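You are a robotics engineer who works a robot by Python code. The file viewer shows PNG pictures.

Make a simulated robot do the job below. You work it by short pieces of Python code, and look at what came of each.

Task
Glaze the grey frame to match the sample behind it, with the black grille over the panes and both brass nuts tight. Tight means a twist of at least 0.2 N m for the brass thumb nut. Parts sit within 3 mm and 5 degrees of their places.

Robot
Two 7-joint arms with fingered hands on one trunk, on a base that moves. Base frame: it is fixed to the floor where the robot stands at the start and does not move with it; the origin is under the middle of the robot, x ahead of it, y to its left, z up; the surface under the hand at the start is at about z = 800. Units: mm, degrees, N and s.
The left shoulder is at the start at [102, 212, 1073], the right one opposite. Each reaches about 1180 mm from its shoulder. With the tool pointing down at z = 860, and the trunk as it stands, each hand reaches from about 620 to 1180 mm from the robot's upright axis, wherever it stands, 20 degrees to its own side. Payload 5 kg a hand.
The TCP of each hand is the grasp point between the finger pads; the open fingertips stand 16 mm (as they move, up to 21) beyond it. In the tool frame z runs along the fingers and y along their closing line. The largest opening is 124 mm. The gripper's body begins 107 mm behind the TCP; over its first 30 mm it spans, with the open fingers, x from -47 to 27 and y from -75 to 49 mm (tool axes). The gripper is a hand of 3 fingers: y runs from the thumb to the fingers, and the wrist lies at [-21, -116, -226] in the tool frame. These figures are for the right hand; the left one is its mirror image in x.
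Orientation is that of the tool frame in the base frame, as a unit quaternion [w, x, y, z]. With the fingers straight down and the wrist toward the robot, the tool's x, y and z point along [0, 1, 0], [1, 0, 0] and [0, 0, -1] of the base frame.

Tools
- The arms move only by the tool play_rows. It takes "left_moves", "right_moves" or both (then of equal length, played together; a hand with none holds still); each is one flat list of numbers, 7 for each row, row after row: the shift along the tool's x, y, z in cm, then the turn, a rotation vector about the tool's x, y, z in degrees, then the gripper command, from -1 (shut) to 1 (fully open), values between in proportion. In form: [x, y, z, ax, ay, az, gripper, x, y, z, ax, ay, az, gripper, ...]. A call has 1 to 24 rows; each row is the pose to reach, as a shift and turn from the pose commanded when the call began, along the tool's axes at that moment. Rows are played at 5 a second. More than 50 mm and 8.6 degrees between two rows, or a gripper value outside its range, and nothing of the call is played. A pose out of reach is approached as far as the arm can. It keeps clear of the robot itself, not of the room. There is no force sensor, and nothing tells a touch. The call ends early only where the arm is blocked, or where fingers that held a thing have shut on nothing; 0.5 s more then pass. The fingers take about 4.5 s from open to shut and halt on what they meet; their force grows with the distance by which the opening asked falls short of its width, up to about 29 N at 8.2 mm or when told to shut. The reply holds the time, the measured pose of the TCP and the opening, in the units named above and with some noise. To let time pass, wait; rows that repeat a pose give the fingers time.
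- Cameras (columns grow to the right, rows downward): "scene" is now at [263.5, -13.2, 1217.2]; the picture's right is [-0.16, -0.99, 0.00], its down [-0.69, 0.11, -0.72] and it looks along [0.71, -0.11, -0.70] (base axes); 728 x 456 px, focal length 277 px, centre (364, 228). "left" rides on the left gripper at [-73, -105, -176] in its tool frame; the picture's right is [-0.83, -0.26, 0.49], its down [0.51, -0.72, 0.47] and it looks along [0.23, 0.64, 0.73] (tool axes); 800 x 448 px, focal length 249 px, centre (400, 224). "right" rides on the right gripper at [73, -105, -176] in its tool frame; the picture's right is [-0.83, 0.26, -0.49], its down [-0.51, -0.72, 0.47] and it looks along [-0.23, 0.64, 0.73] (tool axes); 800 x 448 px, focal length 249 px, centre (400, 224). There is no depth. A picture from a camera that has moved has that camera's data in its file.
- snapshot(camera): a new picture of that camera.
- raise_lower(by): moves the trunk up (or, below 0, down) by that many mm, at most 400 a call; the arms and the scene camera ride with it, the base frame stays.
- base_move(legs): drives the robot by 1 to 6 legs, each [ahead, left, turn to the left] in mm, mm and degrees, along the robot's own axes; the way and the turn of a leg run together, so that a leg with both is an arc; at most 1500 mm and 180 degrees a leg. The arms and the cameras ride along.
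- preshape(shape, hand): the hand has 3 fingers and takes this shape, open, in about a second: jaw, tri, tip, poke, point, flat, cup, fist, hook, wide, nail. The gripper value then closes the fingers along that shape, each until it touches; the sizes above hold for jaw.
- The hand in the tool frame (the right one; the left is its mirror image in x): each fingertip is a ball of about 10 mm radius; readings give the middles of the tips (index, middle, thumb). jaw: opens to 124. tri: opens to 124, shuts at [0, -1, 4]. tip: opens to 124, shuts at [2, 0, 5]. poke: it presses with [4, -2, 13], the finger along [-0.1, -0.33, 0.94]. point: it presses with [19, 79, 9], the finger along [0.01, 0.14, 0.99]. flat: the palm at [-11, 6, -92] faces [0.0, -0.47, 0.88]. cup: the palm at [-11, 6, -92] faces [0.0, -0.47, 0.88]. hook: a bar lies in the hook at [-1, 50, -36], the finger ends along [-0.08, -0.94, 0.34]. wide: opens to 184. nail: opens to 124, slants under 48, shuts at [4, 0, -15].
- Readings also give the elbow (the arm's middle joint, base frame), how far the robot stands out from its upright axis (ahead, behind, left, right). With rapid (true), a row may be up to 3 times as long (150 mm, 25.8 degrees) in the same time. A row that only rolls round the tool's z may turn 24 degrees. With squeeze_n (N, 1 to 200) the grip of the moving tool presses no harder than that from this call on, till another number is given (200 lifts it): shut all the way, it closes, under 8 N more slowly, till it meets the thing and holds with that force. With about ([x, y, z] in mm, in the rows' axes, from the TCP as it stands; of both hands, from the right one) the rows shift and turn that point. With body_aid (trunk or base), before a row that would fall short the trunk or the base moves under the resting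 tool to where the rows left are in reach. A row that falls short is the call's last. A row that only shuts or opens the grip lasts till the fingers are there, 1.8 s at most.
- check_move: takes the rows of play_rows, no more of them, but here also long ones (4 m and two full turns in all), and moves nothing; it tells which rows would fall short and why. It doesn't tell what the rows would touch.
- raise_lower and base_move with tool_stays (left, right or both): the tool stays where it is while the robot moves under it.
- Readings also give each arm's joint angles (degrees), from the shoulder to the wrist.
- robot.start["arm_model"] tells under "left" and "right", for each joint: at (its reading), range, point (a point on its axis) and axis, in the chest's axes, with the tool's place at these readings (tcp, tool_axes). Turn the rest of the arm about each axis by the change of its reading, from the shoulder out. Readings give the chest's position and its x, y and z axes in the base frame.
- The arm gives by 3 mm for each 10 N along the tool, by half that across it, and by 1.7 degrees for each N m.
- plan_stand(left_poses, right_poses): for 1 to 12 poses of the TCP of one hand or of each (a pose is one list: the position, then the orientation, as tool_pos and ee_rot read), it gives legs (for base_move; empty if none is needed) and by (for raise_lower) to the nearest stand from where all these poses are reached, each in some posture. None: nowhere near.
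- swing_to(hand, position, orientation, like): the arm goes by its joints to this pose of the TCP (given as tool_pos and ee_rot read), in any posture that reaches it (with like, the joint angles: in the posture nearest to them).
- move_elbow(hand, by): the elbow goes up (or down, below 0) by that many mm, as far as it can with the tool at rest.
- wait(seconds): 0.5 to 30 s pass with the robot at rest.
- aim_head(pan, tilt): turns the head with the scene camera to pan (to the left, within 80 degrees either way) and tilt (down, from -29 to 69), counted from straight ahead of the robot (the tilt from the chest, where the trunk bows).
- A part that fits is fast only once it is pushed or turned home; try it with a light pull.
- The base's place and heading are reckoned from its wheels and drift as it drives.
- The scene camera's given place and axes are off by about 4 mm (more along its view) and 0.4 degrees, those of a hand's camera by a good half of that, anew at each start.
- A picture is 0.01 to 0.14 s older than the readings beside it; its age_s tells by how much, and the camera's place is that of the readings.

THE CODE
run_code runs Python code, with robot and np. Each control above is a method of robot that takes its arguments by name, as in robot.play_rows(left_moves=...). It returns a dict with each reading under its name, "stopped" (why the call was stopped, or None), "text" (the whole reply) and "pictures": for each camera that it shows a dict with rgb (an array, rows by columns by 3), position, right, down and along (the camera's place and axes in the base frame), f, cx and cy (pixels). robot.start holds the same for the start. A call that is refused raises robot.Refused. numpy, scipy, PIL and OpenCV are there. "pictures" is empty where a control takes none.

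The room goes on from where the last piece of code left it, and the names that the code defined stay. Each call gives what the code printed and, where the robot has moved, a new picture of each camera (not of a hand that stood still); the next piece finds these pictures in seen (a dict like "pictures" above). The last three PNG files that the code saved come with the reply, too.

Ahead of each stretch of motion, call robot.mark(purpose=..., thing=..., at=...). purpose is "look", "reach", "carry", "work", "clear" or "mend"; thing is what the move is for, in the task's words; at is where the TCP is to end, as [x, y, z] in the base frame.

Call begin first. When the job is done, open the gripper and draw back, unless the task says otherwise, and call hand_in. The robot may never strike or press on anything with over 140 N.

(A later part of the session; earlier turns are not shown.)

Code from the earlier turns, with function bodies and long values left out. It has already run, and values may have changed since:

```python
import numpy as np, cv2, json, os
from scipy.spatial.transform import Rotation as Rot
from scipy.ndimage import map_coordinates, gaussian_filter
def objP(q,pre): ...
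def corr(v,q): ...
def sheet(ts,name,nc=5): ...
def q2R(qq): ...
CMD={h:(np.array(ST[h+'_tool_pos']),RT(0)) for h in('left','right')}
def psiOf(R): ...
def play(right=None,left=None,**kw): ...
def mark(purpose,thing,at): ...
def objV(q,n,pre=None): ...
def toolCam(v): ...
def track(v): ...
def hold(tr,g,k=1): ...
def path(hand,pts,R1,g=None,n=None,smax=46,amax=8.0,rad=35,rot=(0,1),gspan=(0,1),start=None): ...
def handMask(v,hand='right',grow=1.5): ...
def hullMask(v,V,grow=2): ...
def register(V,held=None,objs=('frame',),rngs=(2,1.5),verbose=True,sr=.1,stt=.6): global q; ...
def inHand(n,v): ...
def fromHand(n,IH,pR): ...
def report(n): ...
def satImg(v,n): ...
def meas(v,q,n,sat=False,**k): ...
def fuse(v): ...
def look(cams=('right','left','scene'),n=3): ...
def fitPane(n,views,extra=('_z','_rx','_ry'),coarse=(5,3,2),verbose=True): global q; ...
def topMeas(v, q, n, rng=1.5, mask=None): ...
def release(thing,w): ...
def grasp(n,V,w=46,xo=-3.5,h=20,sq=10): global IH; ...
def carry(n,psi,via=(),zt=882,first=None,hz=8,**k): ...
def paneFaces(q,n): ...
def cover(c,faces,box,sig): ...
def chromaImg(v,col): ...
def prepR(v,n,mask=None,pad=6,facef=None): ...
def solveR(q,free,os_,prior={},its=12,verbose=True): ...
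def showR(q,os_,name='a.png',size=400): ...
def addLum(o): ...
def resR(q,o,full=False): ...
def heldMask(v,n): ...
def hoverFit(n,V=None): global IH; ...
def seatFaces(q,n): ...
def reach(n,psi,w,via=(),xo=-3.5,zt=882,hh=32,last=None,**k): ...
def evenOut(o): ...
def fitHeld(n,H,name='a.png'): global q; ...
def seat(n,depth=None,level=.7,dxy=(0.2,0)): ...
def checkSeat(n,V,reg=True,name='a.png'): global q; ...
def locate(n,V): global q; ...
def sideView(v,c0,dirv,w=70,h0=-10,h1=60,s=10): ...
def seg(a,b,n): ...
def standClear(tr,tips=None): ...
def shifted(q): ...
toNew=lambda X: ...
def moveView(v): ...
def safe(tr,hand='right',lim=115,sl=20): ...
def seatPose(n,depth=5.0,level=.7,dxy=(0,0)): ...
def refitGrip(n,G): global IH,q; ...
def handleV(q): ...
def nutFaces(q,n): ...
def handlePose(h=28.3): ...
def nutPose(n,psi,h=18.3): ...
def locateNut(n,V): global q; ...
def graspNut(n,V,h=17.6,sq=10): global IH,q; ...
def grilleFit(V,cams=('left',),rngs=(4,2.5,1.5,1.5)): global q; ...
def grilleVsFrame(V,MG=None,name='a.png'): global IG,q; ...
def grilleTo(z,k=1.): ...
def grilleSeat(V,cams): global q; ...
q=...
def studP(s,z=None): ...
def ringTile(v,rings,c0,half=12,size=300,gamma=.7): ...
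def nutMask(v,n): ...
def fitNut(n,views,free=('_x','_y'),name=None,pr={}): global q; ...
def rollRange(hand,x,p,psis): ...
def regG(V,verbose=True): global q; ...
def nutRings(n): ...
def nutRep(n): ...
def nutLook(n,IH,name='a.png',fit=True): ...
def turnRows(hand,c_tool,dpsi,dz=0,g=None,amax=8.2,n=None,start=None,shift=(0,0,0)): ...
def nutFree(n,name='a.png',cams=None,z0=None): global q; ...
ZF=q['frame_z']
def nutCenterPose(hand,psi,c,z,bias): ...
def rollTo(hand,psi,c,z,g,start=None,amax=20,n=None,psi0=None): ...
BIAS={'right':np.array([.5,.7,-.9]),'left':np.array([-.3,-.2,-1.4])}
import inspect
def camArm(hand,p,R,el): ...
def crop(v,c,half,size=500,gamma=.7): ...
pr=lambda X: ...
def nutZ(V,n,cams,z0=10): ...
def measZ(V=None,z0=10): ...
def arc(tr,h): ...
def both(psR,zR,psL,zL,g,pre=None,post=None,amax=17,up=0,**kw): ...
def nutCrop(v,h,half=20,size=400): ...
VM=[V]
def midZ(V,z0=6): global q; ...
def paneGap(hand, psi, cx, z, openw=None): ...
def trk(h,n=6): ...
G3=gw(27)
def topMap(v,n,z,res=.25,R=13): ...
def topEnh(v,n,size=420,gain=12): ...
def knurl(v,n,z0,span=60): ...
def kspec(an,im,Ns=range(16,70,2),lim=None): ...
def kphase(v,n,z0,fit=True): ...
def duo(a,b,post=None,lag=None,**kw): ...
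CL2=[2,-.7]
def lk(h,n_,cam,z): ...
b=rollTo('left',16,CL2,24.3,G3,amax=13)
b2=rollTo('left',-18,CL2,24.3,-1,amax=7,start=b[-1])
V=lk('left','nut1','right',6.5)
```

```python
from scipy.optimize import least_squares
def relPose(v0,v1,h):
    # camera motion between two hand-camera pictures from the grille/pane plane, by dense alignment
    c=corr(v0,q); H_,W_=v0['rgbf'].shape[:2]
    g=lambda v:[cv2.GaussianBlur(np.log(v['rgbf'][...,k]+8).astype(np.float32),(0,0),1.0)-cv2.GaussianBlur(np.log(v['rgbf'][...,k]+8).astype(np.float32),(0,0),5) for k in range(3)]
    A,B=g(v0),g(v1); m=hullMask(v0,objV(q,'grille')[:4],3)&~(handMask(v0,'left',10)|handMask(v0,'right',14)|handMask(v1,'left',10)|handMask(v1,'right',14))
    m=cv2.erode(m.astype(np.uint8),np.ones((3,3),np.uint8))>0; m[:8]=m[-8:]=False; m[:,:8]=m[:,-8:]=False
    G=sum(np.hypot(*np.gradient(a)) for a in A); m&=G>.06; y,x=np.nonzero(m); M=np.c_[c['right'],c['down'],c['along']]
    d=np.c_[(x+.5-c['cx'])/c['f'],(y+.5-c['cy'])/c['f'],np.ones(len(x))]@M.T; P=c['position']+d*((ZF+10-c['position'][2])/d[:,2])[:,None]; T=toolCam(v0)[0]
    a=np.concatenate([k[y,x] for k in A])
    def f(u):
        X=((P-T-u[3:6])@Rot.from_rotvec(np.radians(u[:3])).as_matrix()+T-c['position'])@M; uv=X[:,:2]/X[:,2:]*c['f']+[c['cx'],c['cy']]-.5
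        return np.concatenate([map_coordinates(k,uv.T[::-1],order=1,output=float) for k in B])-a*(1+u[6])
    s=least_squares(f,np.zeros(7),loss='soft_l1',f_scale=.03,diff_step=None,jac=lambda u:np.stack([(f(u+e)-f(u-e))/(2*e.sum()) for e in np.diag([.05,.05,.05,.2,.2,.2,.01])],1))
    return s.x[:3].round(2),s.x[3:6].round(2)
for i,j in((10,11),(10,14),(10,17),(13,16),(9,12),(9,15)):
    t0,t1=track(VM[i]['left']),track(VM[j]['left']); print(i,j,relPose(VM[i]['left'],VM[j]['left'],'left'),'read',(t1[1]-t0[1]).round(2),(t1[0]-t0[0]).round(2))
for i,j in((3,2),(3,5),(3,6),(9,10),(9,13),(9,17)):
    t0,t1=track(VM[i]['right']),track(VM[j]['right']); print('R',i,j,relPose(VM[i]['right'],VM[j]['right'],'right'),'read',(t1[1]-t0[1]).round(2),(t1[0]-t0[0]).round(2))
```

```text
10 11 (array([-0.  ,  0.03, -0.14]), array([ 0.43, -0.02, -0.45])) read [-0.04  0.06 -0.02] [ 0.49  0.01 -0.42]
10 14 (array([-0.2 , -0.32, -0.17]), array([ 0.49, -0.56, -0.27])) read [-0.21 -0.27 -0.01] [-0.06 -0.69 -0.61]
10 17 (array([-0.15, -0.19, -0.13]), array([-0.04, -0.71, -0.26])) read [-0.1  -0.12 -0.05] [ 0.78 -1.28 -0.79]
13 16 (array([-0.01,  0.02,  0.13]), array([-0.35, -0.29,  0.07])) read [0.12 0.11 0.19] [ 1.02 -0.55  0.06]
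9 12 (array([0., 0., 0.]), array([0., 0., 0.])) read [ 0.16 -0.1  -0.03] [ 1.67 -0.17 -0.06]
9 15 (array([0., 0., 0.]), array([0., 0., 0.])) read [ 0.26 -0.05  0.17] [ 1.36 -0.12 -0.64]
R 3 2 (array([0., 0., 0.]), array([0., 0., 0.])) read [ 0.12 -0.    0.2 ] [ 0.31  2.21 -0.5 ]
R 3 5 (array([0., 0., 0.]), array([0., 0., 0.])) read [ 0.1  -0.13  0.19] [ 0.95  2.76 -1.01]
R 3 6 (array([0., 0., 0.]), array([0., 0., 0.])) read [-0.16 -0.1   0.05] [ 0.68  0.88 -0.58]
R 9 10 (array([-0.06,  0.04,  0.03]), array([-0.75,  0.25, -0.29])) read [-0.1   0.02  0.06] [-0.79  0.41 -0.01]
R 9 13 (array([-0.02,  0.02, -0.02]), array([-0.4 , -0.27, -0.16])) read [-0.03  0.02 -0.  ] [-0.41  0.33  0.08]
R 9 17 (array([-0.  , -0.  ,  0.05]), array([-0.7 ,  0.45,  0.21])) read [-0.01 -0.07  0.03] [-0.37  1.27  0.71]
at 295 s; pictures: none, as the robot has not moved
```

```python
CL2=[1.2,-1.2]
mark('work','left brass nut',CMD['left'][0])
r=play(left=[(*CMD['left'],G3)]); V=lk('left','nut1','right',6.5); i0=len(VM)-1
b=rollTo('left',17,CL2,24.3,G3,amax=13)
r=play(left=hold(b,-1)); V=lk('left','nut1','right',6.5)
for ps in (9,1):
    r=play(left=rollTo('left',ps,CL2,24.3,-1,amax=7)); V=lk('left','nut1','right',6.5)
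sheet([crop(W_['left'],(400,280),45,450,.6) for W_ in VM[i0:]]+[ringTile(W_['right'],[],studP(1,14),half=30,size=450,gamma=.55) for W_ in VM[i0:]],'a.png',4)
```

```text
t 296.8 stopped None
left [787.3, 241.5, 841.2] err [ 0.37  0.85 -1.89] [-0.32 -0.35 -0.08] psi -24.1 w 30.2 [[-8.6, 24.0, 5.2], [15.4, 23.6, 4.9], [-1.0, -26.2, 2.7]] 
   q [127.9, 66.5, -92.6, 118.8, 69.6, -56.2, 34.6] elbow [391.0, 636.1, 1076.8] chest [150.8, 1.4, 1086.8]
    [ 0.29  0.39 -1.78] [-0.29 -0.28 -0.11] n=190 amp 0.167±0.016 ridge at 8.3 deg
t 300.1 stopped None
left [787.8, 242.1, 841.5] err [-0.8   0.14 -1.59] [ 0.14 -0.39 -0.17] psi 16.8 w 14.8 [[-9.3, 14.5, 4.2], [15.5, 10.4, 4.8], [-1.4, -20.2, 3.4]] 
   q [129.4, 59.7, -94.0, 123.1, 53.0, -82.2, 83.5] elbow [440.2, 607.7, 1084.2] chest [150.7, -0.4, 1084.0]
    [-0.86  0.37 -1.53] [ 0.12 -0.41 -0.2 ] n=66 amp 0.139±0.009 ridge at 9.6 deg
t 301.0 stopped None
left [788.0, 242.7, 842.0] err [-0.48  0.94 -1.09] [ 0.03 -0.32 -0.08] psi 8.9 w 12.2 [[-10.0, 13.6, 4.1], [16.5, 8.6, 3.9], [-2.9, -20.8, 3.0]] 
   q [129.0, 61.6, -93.5, 123.0, 54.2, -76.6, 75.3] elbow [425.7, 613.8, 1080.5] chest [150.5, -0.4, 1084.0]
    [-0.47  0.5  -1.34] [-0.09 -0.29 -0.1 ] n=75 amp 0.170±0.016 ridge at 4.8 deg
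t 301.7 stopped None
left [788.0, 243.1, 842.0] err [-0.32  1.52 -1.09] [ 0.16 -0.32  0.62] psi 1.6 w 12.1 [[-10.4, 15.1, 3.5], [16.3, 8.9, 2.4], [-3.3, -18.7, 2.6]] 
   q [128.7, 63.1, -93.1, 122.7, 55.9, -71.7, 67.1] elbow [414.7, 621.5, 1079.4] chest [150.6, -0.3, 1084.0]
    [-0.65  1.1  -1.48] [ 0.11 -0.32  0.6 ] n=87 amp 0.155±0.007 ridge at 6.3 deg
at 302 s; pictures: scene, left, a.png
```

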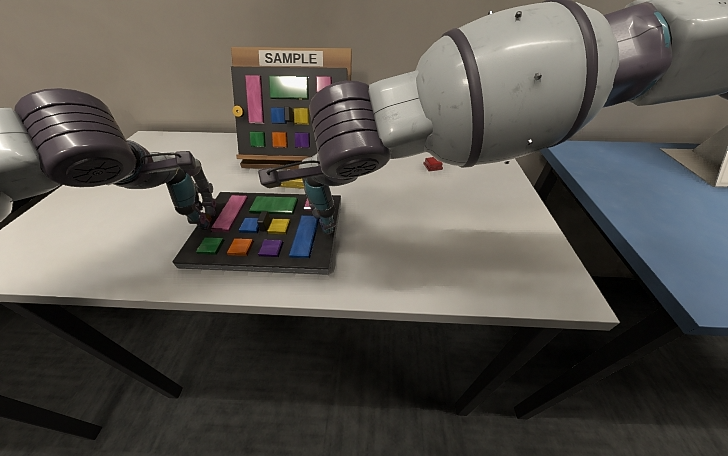

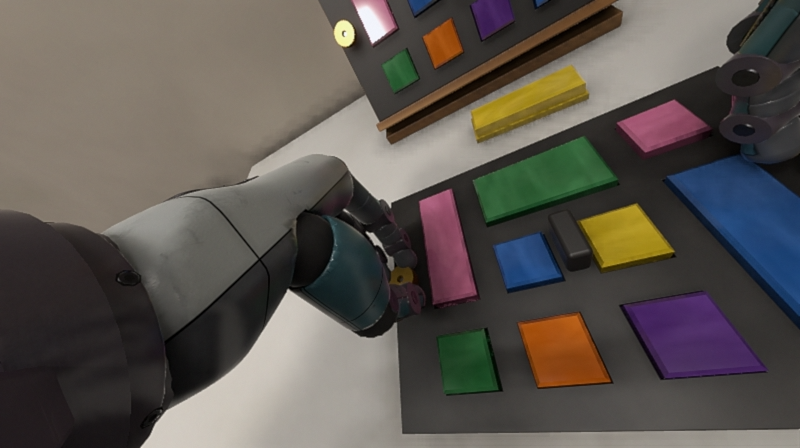

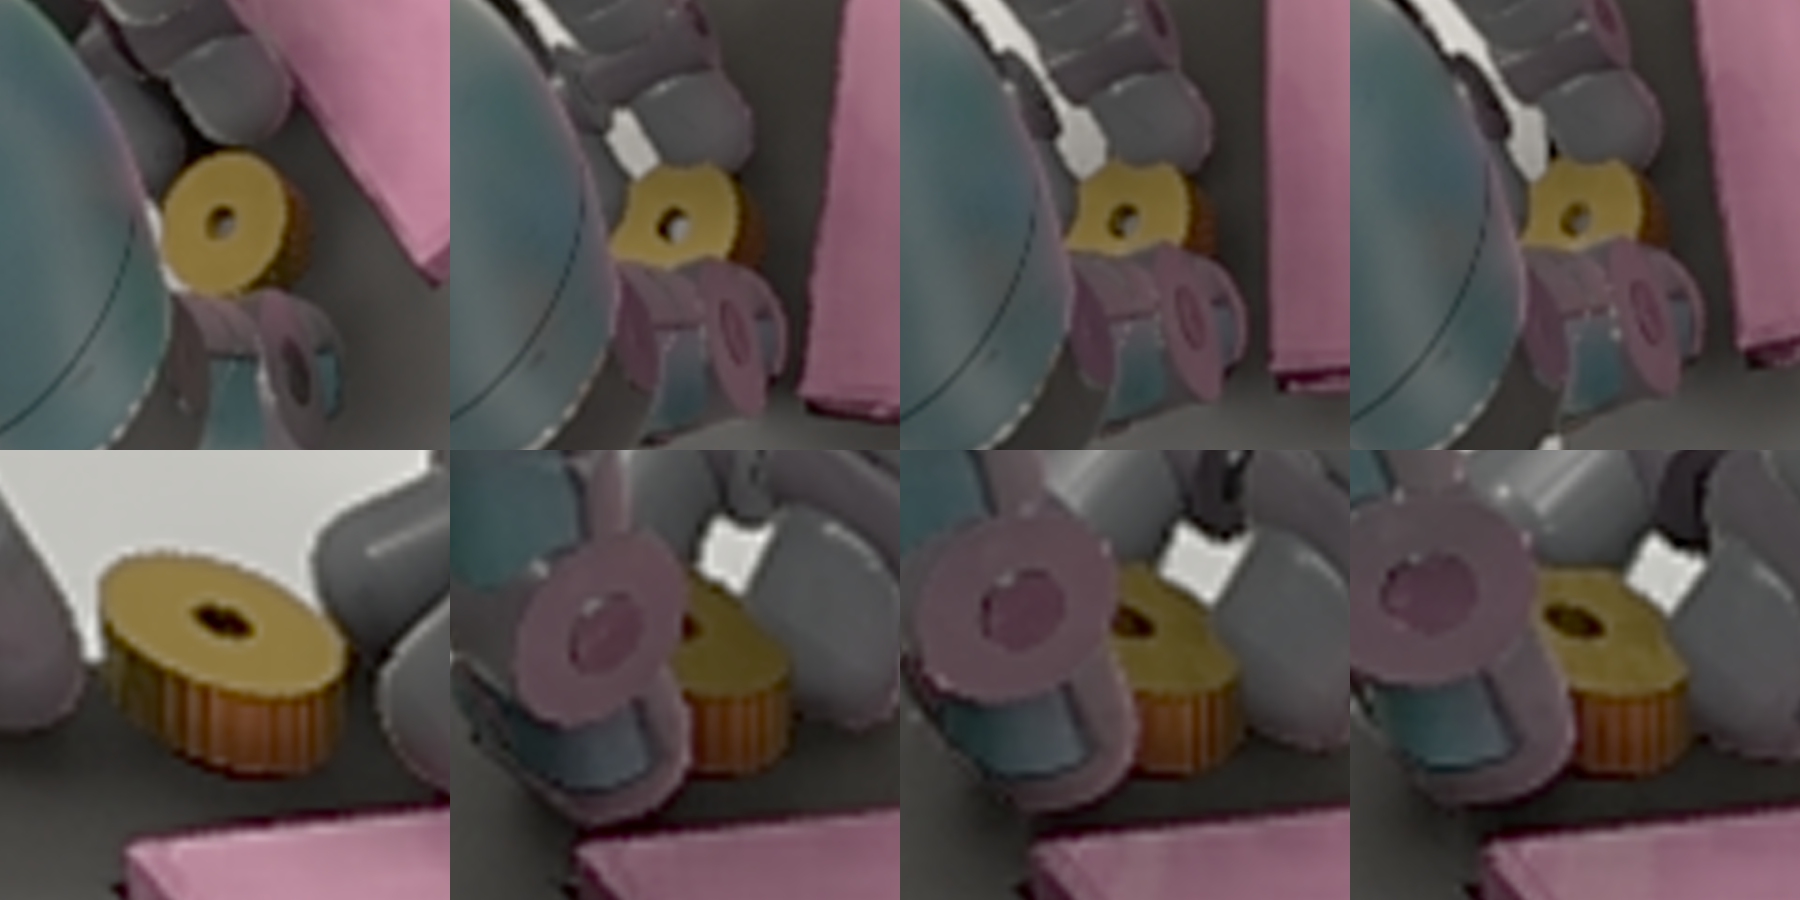

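```python
src=inspect.getsource(kphase).replace("def kphase(v,n,z0,fit=True):","def kphase2(v,n,C):").replace("    s=1 if n=='nut1' else -1; setT(q,n,studP(s,z0),I3)\n","    setT(q,n,C,I3)\n").replace("    with contextlib.redirect_stdout(io.StringIO()): fitNut(n,[v],('_x','_y'),None,{})\n","")
exec(src)
kphase(VM[i0]['right'],'nut1',6.5); C1=objP(q,'nut1').copy()
for ps in (-7,-15):
    r=play(left=rollTo('left',ps,CL2,24.3,-1,amax=7)); V=lk('left','nut1','right',6.5)
for i in range(8,len(VM)): print(i,round(psiOf(VM[i]['left']['cmd']['left'][1])),track(VM[i]['left'])[1][2].round(2),kphase2(VM[i]['right'],'nut1',C1))
sheet([crop(W_['left'],(400,280),45,450,.6) for W_ in VM[-4:]]+[ringTile(W_['right'],[],studP(1,14),half=30,size=450,gamma=.55) for W_ in VM[-4:]],'a.png',4)
```

```text
t 302.4 stopped None
left [788.0, 243.0, 841.9] err [-0.15  1.58 -1.19] [-0.18 -0.31  0.27] psi -6.7 w 11.8 [[-10.9, 15.7, 5.2], [15.3, 7.9, 3.5], [-3.3, -18.7, 2.6]] 
   q [129.3, 64.7, -93.9, 121.8, 59.3, -65.5, 57.8] elbow [403.9, 628.4, 1079.8] chest [150.5, -0.1, 1084.4]
    [-0.44  1.76 -1.32] [-0.21 -0.27  0.27] n=109 amp 0.199±0.012 ridge at 10.5 deg
t 303.3 stopped None
left [788.0, 242.9, 841.9] err [ 0.05  1.61 -1.19] [-0.02 -0.16  0.46] psi -14.5 w 12.7 [[-10.5, 14.6, 4.1], [14.9, 8.8, 2.5], [-5.3, -19.1, 2.9]] 
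   q [128.9, 65.6, -93.5, 120.6, 63.4, -61.1, 47.8] elbow [395.9, 630.3, 1077.5] chest [150.7, 0.0, 1084.4]
    [-0.25  1.53 -1.36] [-0.05 -0.2   0.46] n=132 amp 0.130±0.016 ridge at 3.5 deg
8 -52 -0.13 n=185 amp 0.120±0.013 ridge at 10.9 deg
9 16 0.1 n=75 amp 0.089±0.008 ridge at 10.8 deg
10 -24 -0.03 n=153 amp 0.141±0.016 ridge at 11.8 deg
11 -24 -0.05 n=195 amp 0.199±0.024 ridge at 10.2 deg
12 16 0.07 n=70 amp 0.121±0.008 ridge at 9.1 deg
13 -18 0.07 n=141 amp 0.168±0.012 ridge at 10.7 deg
14 -24 -0.04 n=148 amp 0.279±0.014 ridge at 3.5 deg
15 16 0.27 n=75 amp 0.131±0.007 ridge at 5.3 deg
16 -18 0.27 n=123 amp 0.125±0.024 ridge at 8.6 deg
17 -24 -0.08 n=116 amp 0.094±0.021 ridge at 8.1 deg
18 -24 -0.11 n=190 amp 0.167±0.016 ridge at 8.3 deg
19 17 -0.2 n=71 amp 0.144±0.009 ridge at 7.9 deg
20 9 -0.1 n=75 amp 0.169±0.016 ridge at 6.5 deg
21 1 0.6 n=85 amp 0.156±0.008 ridge at 6.7 deg
22 -7 0.27 n=108 amp 0.193±0.012 ridge at 9.9 deg
23 -15 0.46 n=131 amp 0.132±0.016 ridge at 3.3 deg
at 303 s; pictures: scene, left, a.png
```

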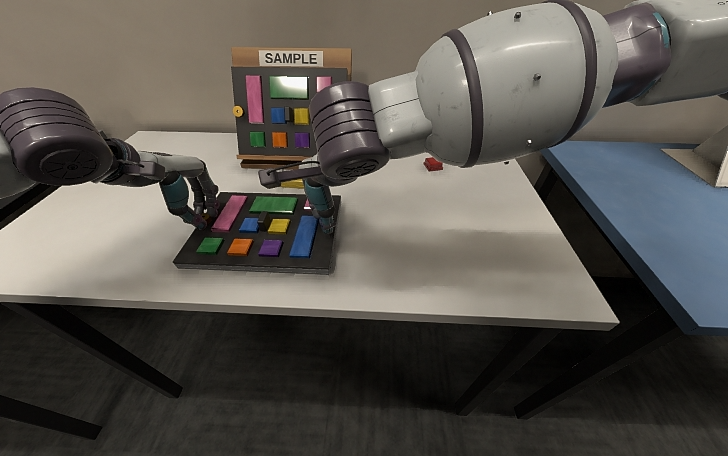

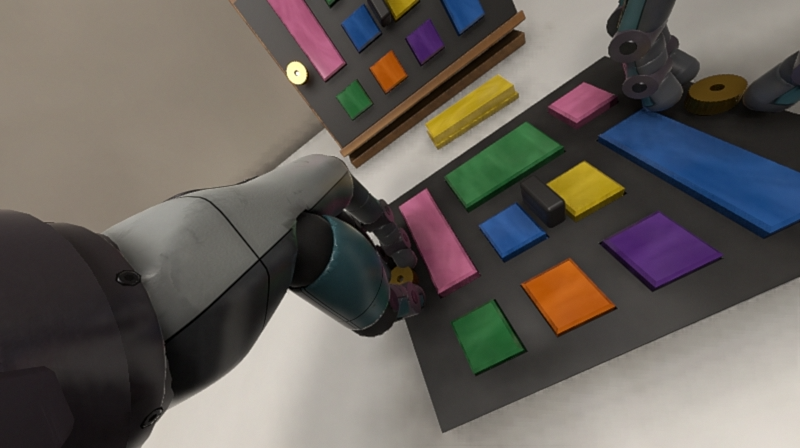

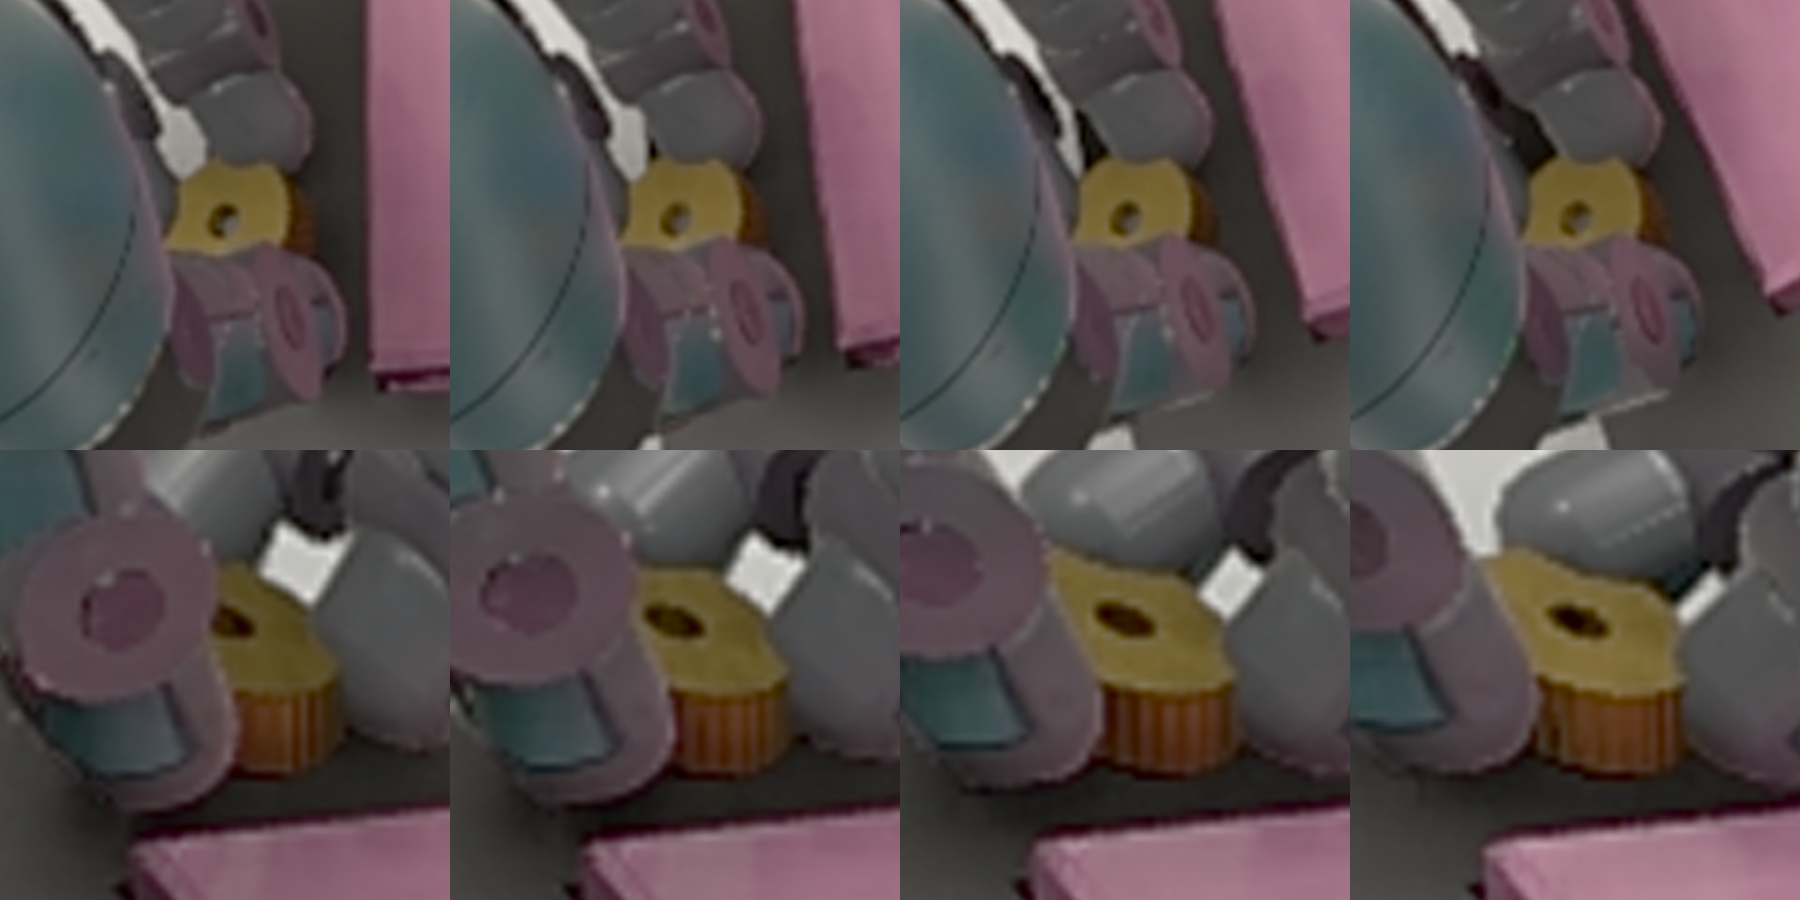

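```python
def lk(h,n_,cam,C):
    V=look(n=10); regG(V,False); VM.append(V); t=track(V[h]); print('   ',len(VM)-1,t[0],t[1],kphase2(V[cam],n_,C)); return V
r=play(left=rollTo('left',-23,CL2,24.3,-1,amax=7)); V=lk('left','nut1','right',C1)
r=play(left=[(*CMD['left'],G3)]); V=lk('left','nut1','right',C1)
print(relPose(VM[-1]['left'],VM[-2]['left'],'left'))
print(nutZ(VM[8],'nut1',('right',),6.5),nutZ(VM[11],'nut1',('right',),6.5),nutZ(VM[18],'nut1',('right',),6.5),nutZ(V,'nut1',('right',),6.5))
sheet([ringTile(VM[i]['right'],[],studP(1,14),half=24,size=450,gamma=.55) for i in (8,11,18,-1)],'a.png',4)
```

```text
t 304.1 stopped None
left [788.0, 242.9, 841.8] err [ 0.26  1.71 -1.29] [ 0.13 -0.19  0.83] psi -22.2 w 12.7 [[-10.5, 14.6, 4.1], [14.9, 8.8, 2.5], [-5.3, -19.1, 2.9]] 
   q [128.6, 66.2, -93.1, 119.1, 68.3, -57.5, 37.3] elbow [392.1, 635.6, 1075.5] chest [150.5, 0.0, 1084.4]
    24 [ 0.13  1.54 -1.68] [ 0.1  -0.21  0.83] n=142 amp 0.177±0.017 ridge at 5.7 deg
t 305.7 stopped None
left [787.7, 241.6, 841.0] err [-0.04  0.41 -2.09] [-0.29 -0.19 -0.  ] psi -23.0 w 28.3 [[-9.1, 22.8, 4.8], [15.3, 23.6, 4.8], [-1.6, -24.8, 3.9]] 
   q [128.5, 66.4, -92.9, 118.9, 69.2, -56.6, 36.1] elbow [390.5, 637.6, 1077.4] chest [150.7, -0.4, 1084.4]
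    25 [ 0.04  0.41 -1.83] [-0.35 -0.17 -0.02] n=188 amp 0.209±0.013 ridge at 7.7 deg
(array([ 0.57, -0.02,  0.83]), array([-0.6 ,  1.15, -0.44]))
[np.float64(6.4)] [np.float64(6.35)] [np.float64(6.3)] [np.float64(6.26)]
at 306 s; pictures: scene, left, a.png
```

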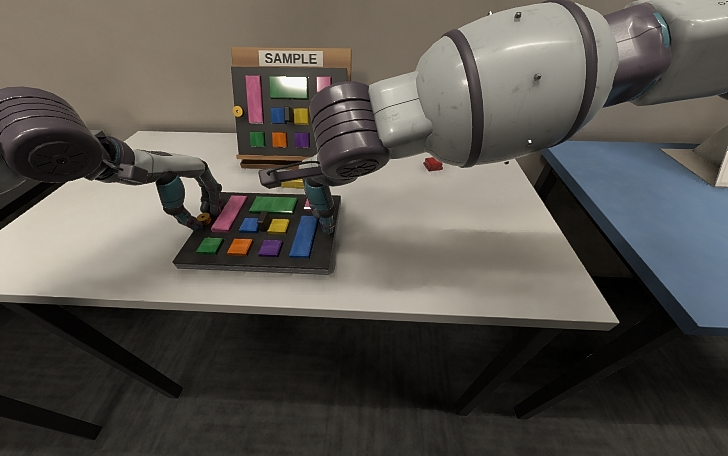

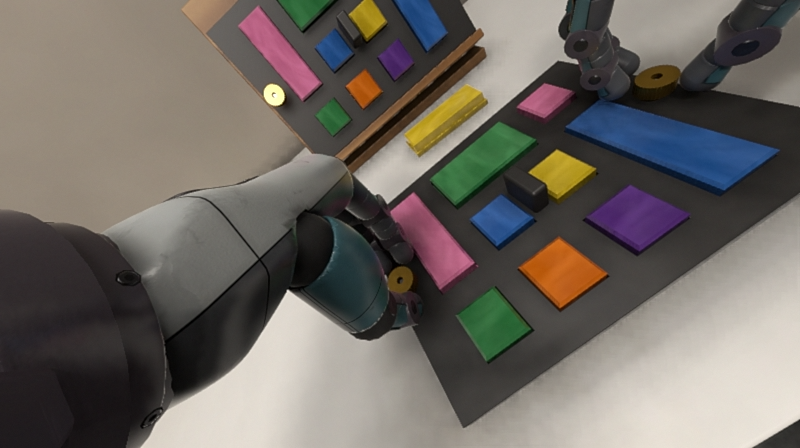

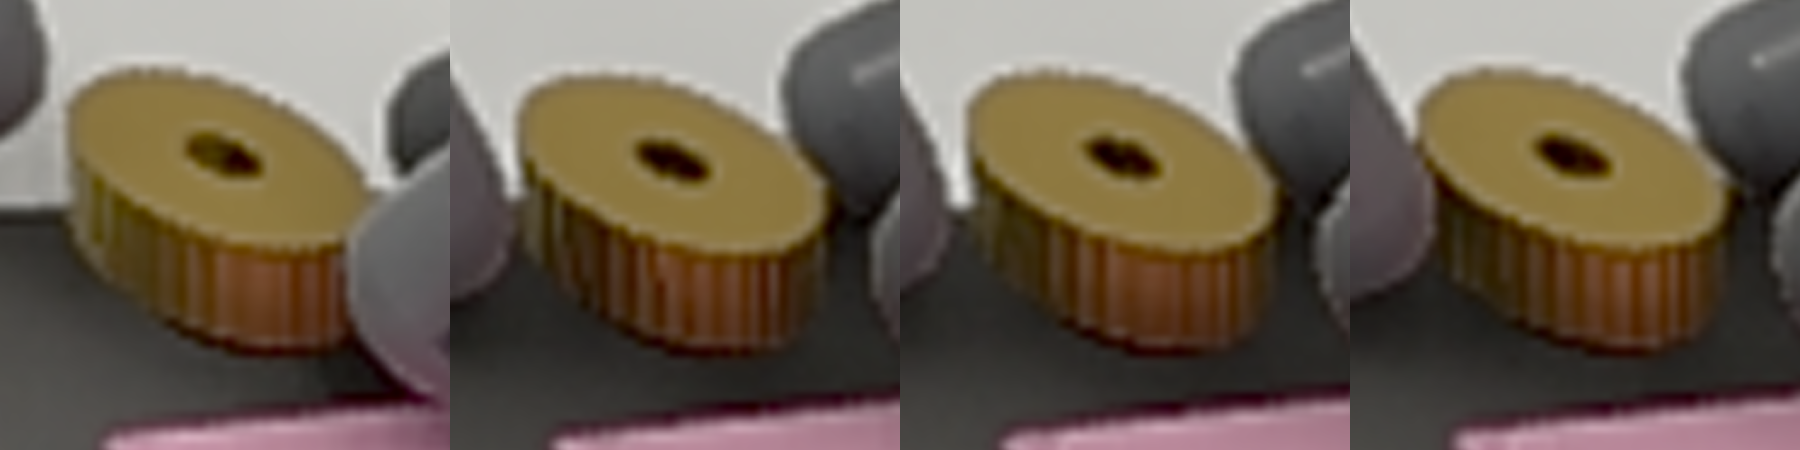

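```python
CR2=[-2,-1.2]
kphase(VM[8]['right'],'nut2',6.3); C2=objP(q,'nut2').copy()
def lkR():
    V=look(n=10); regG(V,False); VM.append(V); t=track(V['right']); print('   ',len(VM)-1,t[0],t[1],kphase(V['right'],'nut2',6.3)); return V
p1,R1=nutCenterPose('right',0,CR2,24.5,BIAS['right'])
tr=path('right',[p1],R1,G3,n=4,rot=(0,.7),gspan=(0,.25))
mark('reach','right brass nut',p1)
r=play(hold(tr,-1),squeeze_n=200); V=lkR(); i1=len(VM)-1
mark('work','right brass nut',nutCenterPose('right',-43,CR2,24.5,BIAS['right'])[0])
for ps in (-25,-34,-43):
    r=play(rollTo('right',ps,CR2,24.5,-1,amax=7)); V=lkR()
sheet([crop(W_['right'],(402,280),45,450,.5) for W_ in VM[i1:]]+[ringTile(W_['left'],[],studP(-1,14),half=45,size=450,gamma=.55) for W_ in VM[i1:]],'a.png',4)
```

```text
t 308.2 stopped None
right [736.2, -6.9, 841.8] err [ 0.13 -1.71 -0.99] [-0.32 -0.49 -0.65] psi -0.6 w 6.4 [[12.6, 12.8, 5.7], [-16.1, 6.5, 2.7], [1.2, -20.9, 3.2]] 
   q [142.5, 34.2, -107.9, 125.2, 57.2, -78.1, 97.9] elbow [571.0, -453.5, 1176.1] chest [149.6, -0.9, 1085.4]
    26 [ 0.36 -1.67 -1.27] [-0.33 -0.51 -0.63] n=49 amp 0.052±0.013 ridge at 10.0 deg
t 309.6 stopped None
right [736.0, -6.8, 842.1] err [-0.8  -0.91 -0.69] [ 0.18 -0.7   0.35] psi -24.7 w 5.5 [[9.7, 13.1, 6.0], [-15.5, 7.9, 4.0], [-8.1, -19.8, 2.2]] 
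   q [140.7, 28.2, -106.2, 121.9, 62.3, -93.1, 119.5] elbow [595.8, -407.7, 1176.4] chest [150.1, -1.1, 1088.2]
    27 [-0.57 -0.87 -0.86] [ 0.19 -0.67  0.37] n=77 amp 0.055±0.008 ridge at 8.7 deg
t 310.4 stopped None
right [736.9, -6.9, 841.3] err [-0.08 -0.69 -1.49] [-0.04 -0.41  0.21] psi -33.8 w 5.4 [[9.7, 13.1, 6.0], [-14.9, 8.4, 3.6], [-7.0, -21.3, 3.1]] 
   q [141.3, 25.9, -105.9, 119.9, 66.6, -98.0, 127.0] elbow [603.4, -390.8, 1172.5] chest [150.8, -0.6, 1083.3]
    28 [-0.07 -0.86 -1.6 ] [-0.08 -0.45  0.2 ] n=74 amp 0.060±0.007 ridge at 11.9 deg
t 311.4 stopped None
right [735.6, -8.4, 841.1] err [-1.51 -1.85 -1.69] [-0.03 -0.51  0.39] psi -42.6 w 5.4 [[9.7, 13.1, 6.0], [-16.2, 7.5, 4.5], [-4.3, -21.0, 3.1]] 
   q [141.8, 23.6, -106.8, 117.7, 70.8, -100.7, 135.0] elbow [605.3, -373.0, 1179.1] chest [149.0, -0.9, 1085.7]
    29 [-0.81 -1.78 -1.55] [ 0.02 -0.56  0.4 ] n=49 amp 0.029±0.010 ridge at 8.0 deg
at 311 s; pictures: scene, right, a.png
```

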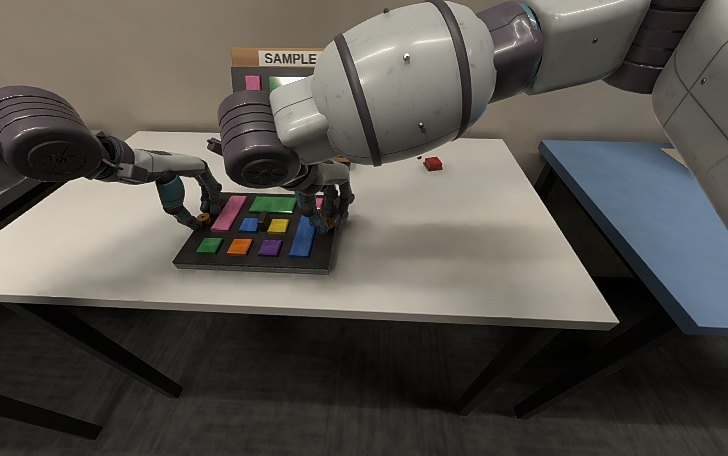

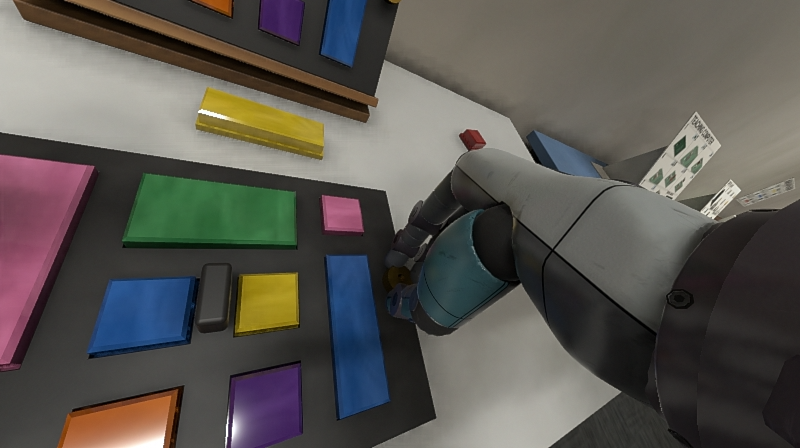

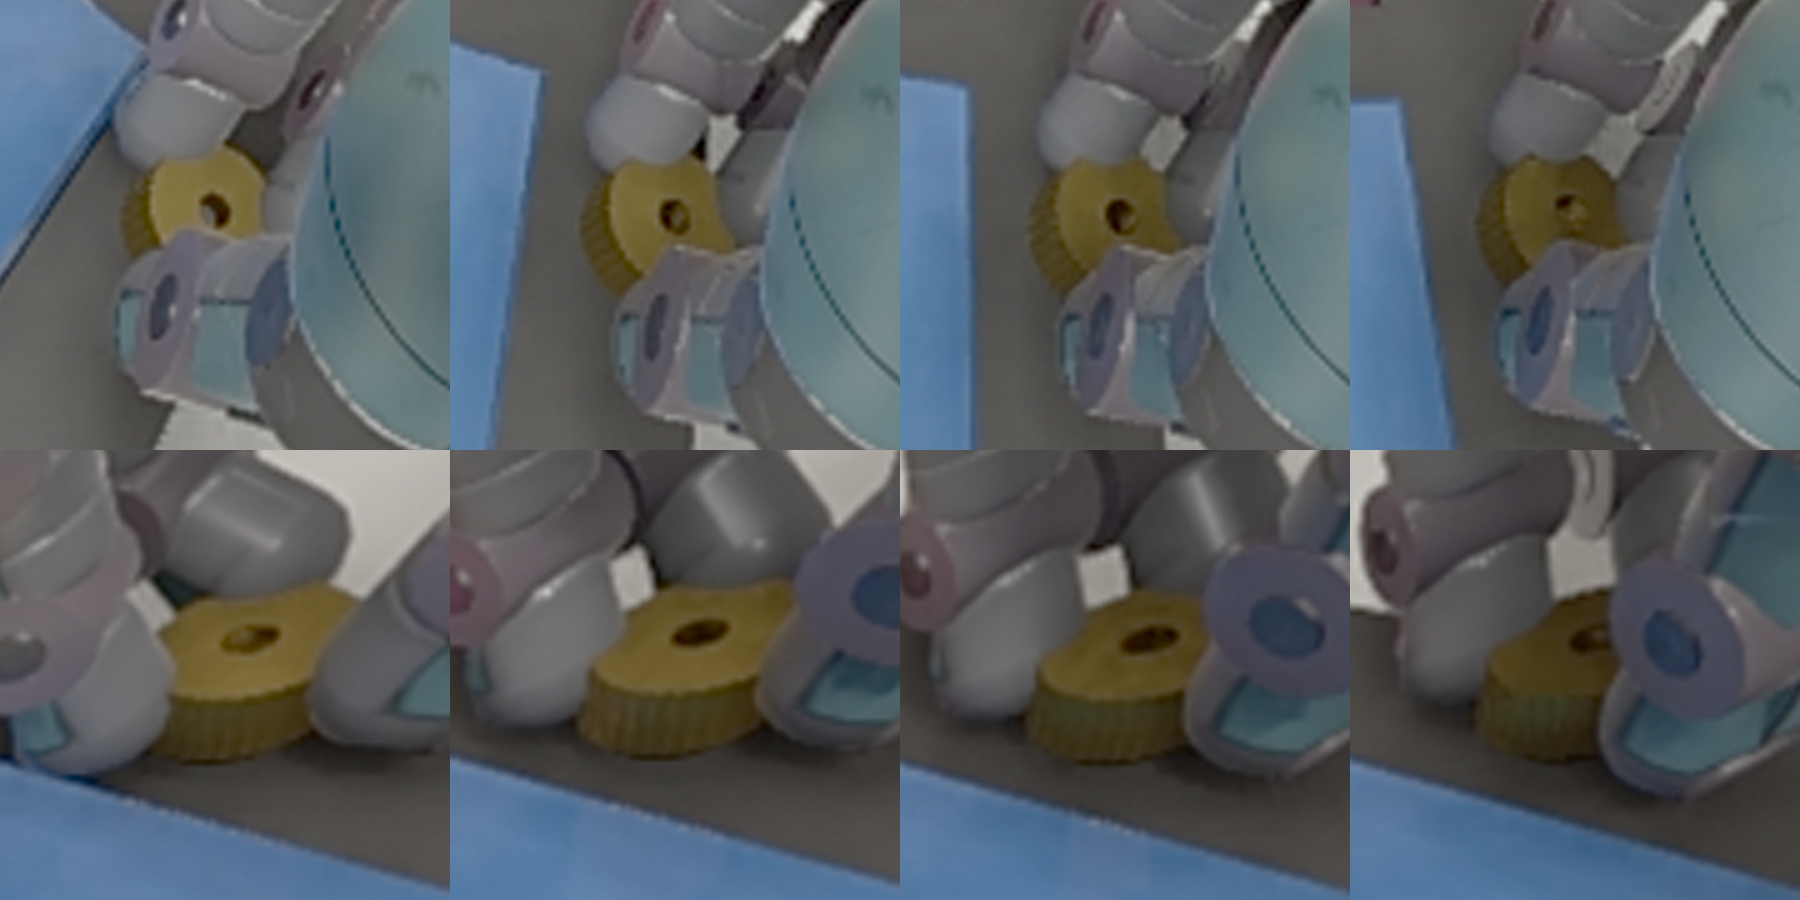

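```python
r=play([(*CMD['right'],G3)]); V=lkR()
src=inspect.getsource(relPose).replace("(handMask(v0,'left',10)|handMask(v0,'right',14)|handMask(v1,'left',10)|handMask(v1,'right',14))","(handMask(v0,h,10)|handMask(v1,h,10))").replace('def relPose','def relPose2'); exec(src)
print(relPose2(VM[-1]['right'],VM[-2]['right'],'right'))
print('earlier',relPose2(VM[3]['right'],VM[2]['right'],'right'),relPose2(VM[6]['right'],VM[5]['right'],'right'))
kphase(VM[25]['left'],'nut2',5.6); C2L=objP(q,'nut2').copy()
for i in range(25,len(VM)): print(i,kphase2(VM[i]['left'],'nut2',C2L))
sheet([ringTile(W_['left'],[],studP(-1,14),half=30,size=500,gamma=.45) for W_ in VM[25:]],'a.png',3)
```

```text
t 313.0 stopped None
right [737.5, -5.8, 842.6] err [ 0.39  0.75 -0.19] [ 0.23 -0.53 -0.08] psi -43.1 w 27.2 [[8.2, 24.6, 5.4], [-14.9, 23.0, 5.0], [0.1, -25.9, 3.6]] 
   q [141.9, 23.5, -106.7, 117.4, 71.1, -100.8, 135.2] elbow [607.6, -369.1, 1179.7] chest [151.7, 0.5, 1084.4]
    30 [ 0.65  0.93 -0.56] [ 0.19 -0.54 -0.07] n=57 amp 0.069±0.016 ridge at 10.9 deg
(array([-0.8 , -0.19,  0.68]), array([13.26,  6.02, -1.93]))
earlier (array([0.05, 0.03, 0.08]), array([ 0.35,  0.99, -0.11])) (array([ 0.19, -0.09,  0.14]), array([ 0.88,  1.34, -0.25]))
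25 n=302 amp 0.010±0.006 ridge at 10.6 deg
26 n=222 amp 0.022±0.004 ridge at 2.8 deg
27 n=282 amp 0.055±0.008 ridge at 10.4 deg
28 n=226 amp 0.033±0.005 ridge at 0.5 deg
29 n=171 amp 0.024±0.007 ridge at 0.6 deg
30 n=98 amp 0.049±0.009 ridge at 7.9 deg
at 313 s; pictures: scene, right, a.png
```

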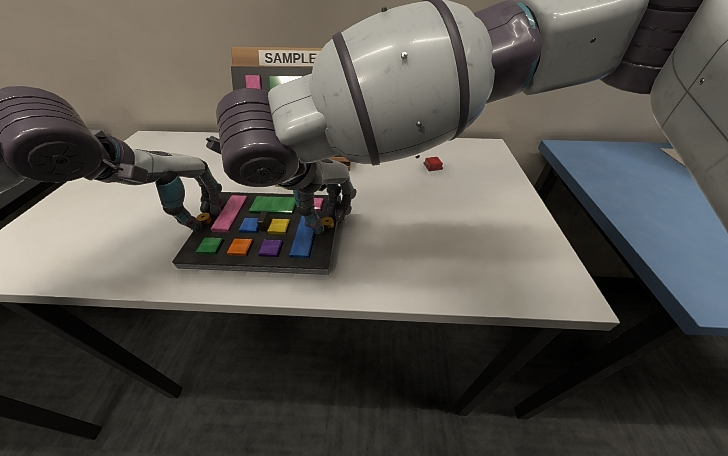

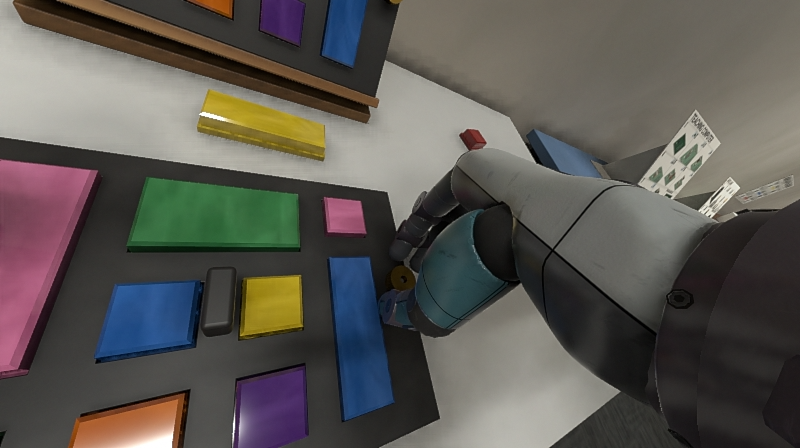

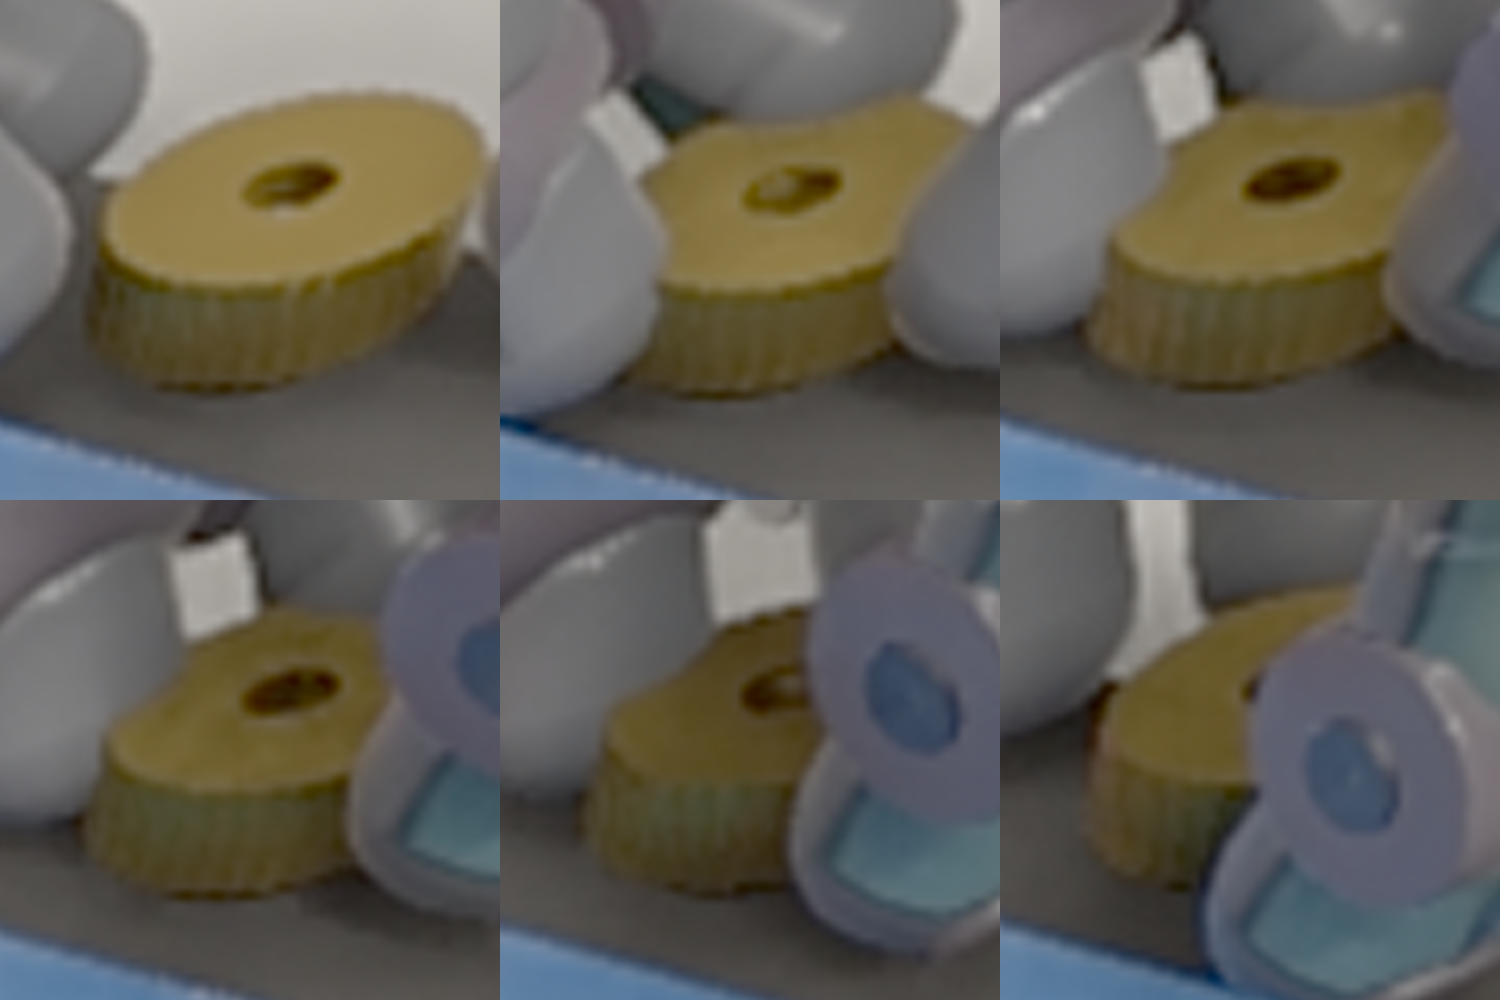

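```python
CR2=[-4.5,-1.0]
print([round(paneGap('right',ps,-4.5,24,w),1) for ps,w in((-8,27),(-8,None),(-42,None),(-42,25))])
a=rollTo('right',-8,CR2,24.0,G3,amax=13)
mark('work','right brass nut',a[-1][0])
r=play(hold(a,-1)); V=lkR(); i1=len(VM)-1
for ps in (-26,-34,-42):
    r=play(rollTo('right',ps,CR2,24.0,-1,amax=7)); V=lkR()
for i in range(i1,len(VM)): print(i,kphase2(VM[i]['left'],'nut2',C2L))
sheet([crop(W_['right'],(402,280),45,450,.5) for W_ in VM[i1:]]+[ringTile(W_['left'],[],studP(-1,14),half=45,size=450,gamma=.55) for W_ in VM[i1:]],'a.png',4)
```

```text
[np.float64(0.1), np.float64(0.4), np.float64(-0.1), np.float64(-1.2)]
t 315.9 stopped None
right [735.3, -3.6, 841.0] err [-1.18 -0.72 -1.29] [ 0.14 -0.33 -0.03] psi -8.0 w 10.8 [[9.3, 10.4, 5.0], [-15.7, 14.5, 5.5], [0.5, -19.6, 3.3]] 
   q [143.5, 31.6, -108.9, 124.4, 58.9, -81.6, 105.8] elbow [577.7, -431.2, 1182.0] chest [151.5, 0.5, 1084.3]
    31 [-0.77 -0.34 -1.53] [ 0.21 -0.4   0.03] n=31 amp 0.073±0.017 ridge at 7.2 deg
t 317.3 stopped None
right [736.0, -1.5, 840.2] err [-1.74  2.09 -2.09] [ 0.34 -0.33  0.01] psi -26.0 w 10.3 [[12.2, 9.2, 3.4], [-16.0, 14.7, 4.2], [-4.1, -18.8, 3.5]] 
   q [142.8, 26.9, -107.8, 121.4, 64.3, -92.2, 121.4] elbow [597.2, -398.6, 1185.0] chest [151.3, 0.8, 1084.5]
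    32 [-1.41  2.13 -2.25] [ 0.34 -0.4   0.08] n=43 amp 0.060±0.013 ridge at 6.8 deg
t 318.1 stopped None
right [738.9, -0.9, 840.9] err [ 0.69  3.12 -1.39] [ 0.05 -0.1   0.31] psi -33.7 w 10.2 [[10.2, 5.8, 4.1], [-16.3, 16.5, 4.9], [3.7, -16.0, 3.2]] 
   q [142.1, 25.1, -106.9, 119.2, 67.3, -96.7, 127.3] elbow [603.2, -383.5, 1182.0] chest [152.1, 1.1, 1085.1]
    33 [ 0.8   3.32 -1.42] [ 0.08 -0.17  0.36] None
t 319.0 stopped None
right [740.7, -0.2, 840.3] err [ 2.08  4.32 -1.99] [ 0.15 -0.06  0.67] psi -41.3 w 9.8 [[8.3, 6.0, 2.7], [-15.9, 16.3, 4.6], [-0.7, -16.7, 2.9]] 
   q [142.1, 23.2, -106.8, 117.0, 70.9, -99.7, 133.5] elbow [607.1, -368.1, 1180.2] chest [152.6, 1.8, 1083.5]
    34 [ 2.11  4.7  -1.9 ] [ 0.18 -0.07  0.64] None
31 n=175 amp 0.035±0.005 ridge at 1.2 deg
32 n=145 amp 0.053±0.012 ridge at 7.9 deg
33 None
34 None
at 319 s; pictures: scene, right, a.png
```

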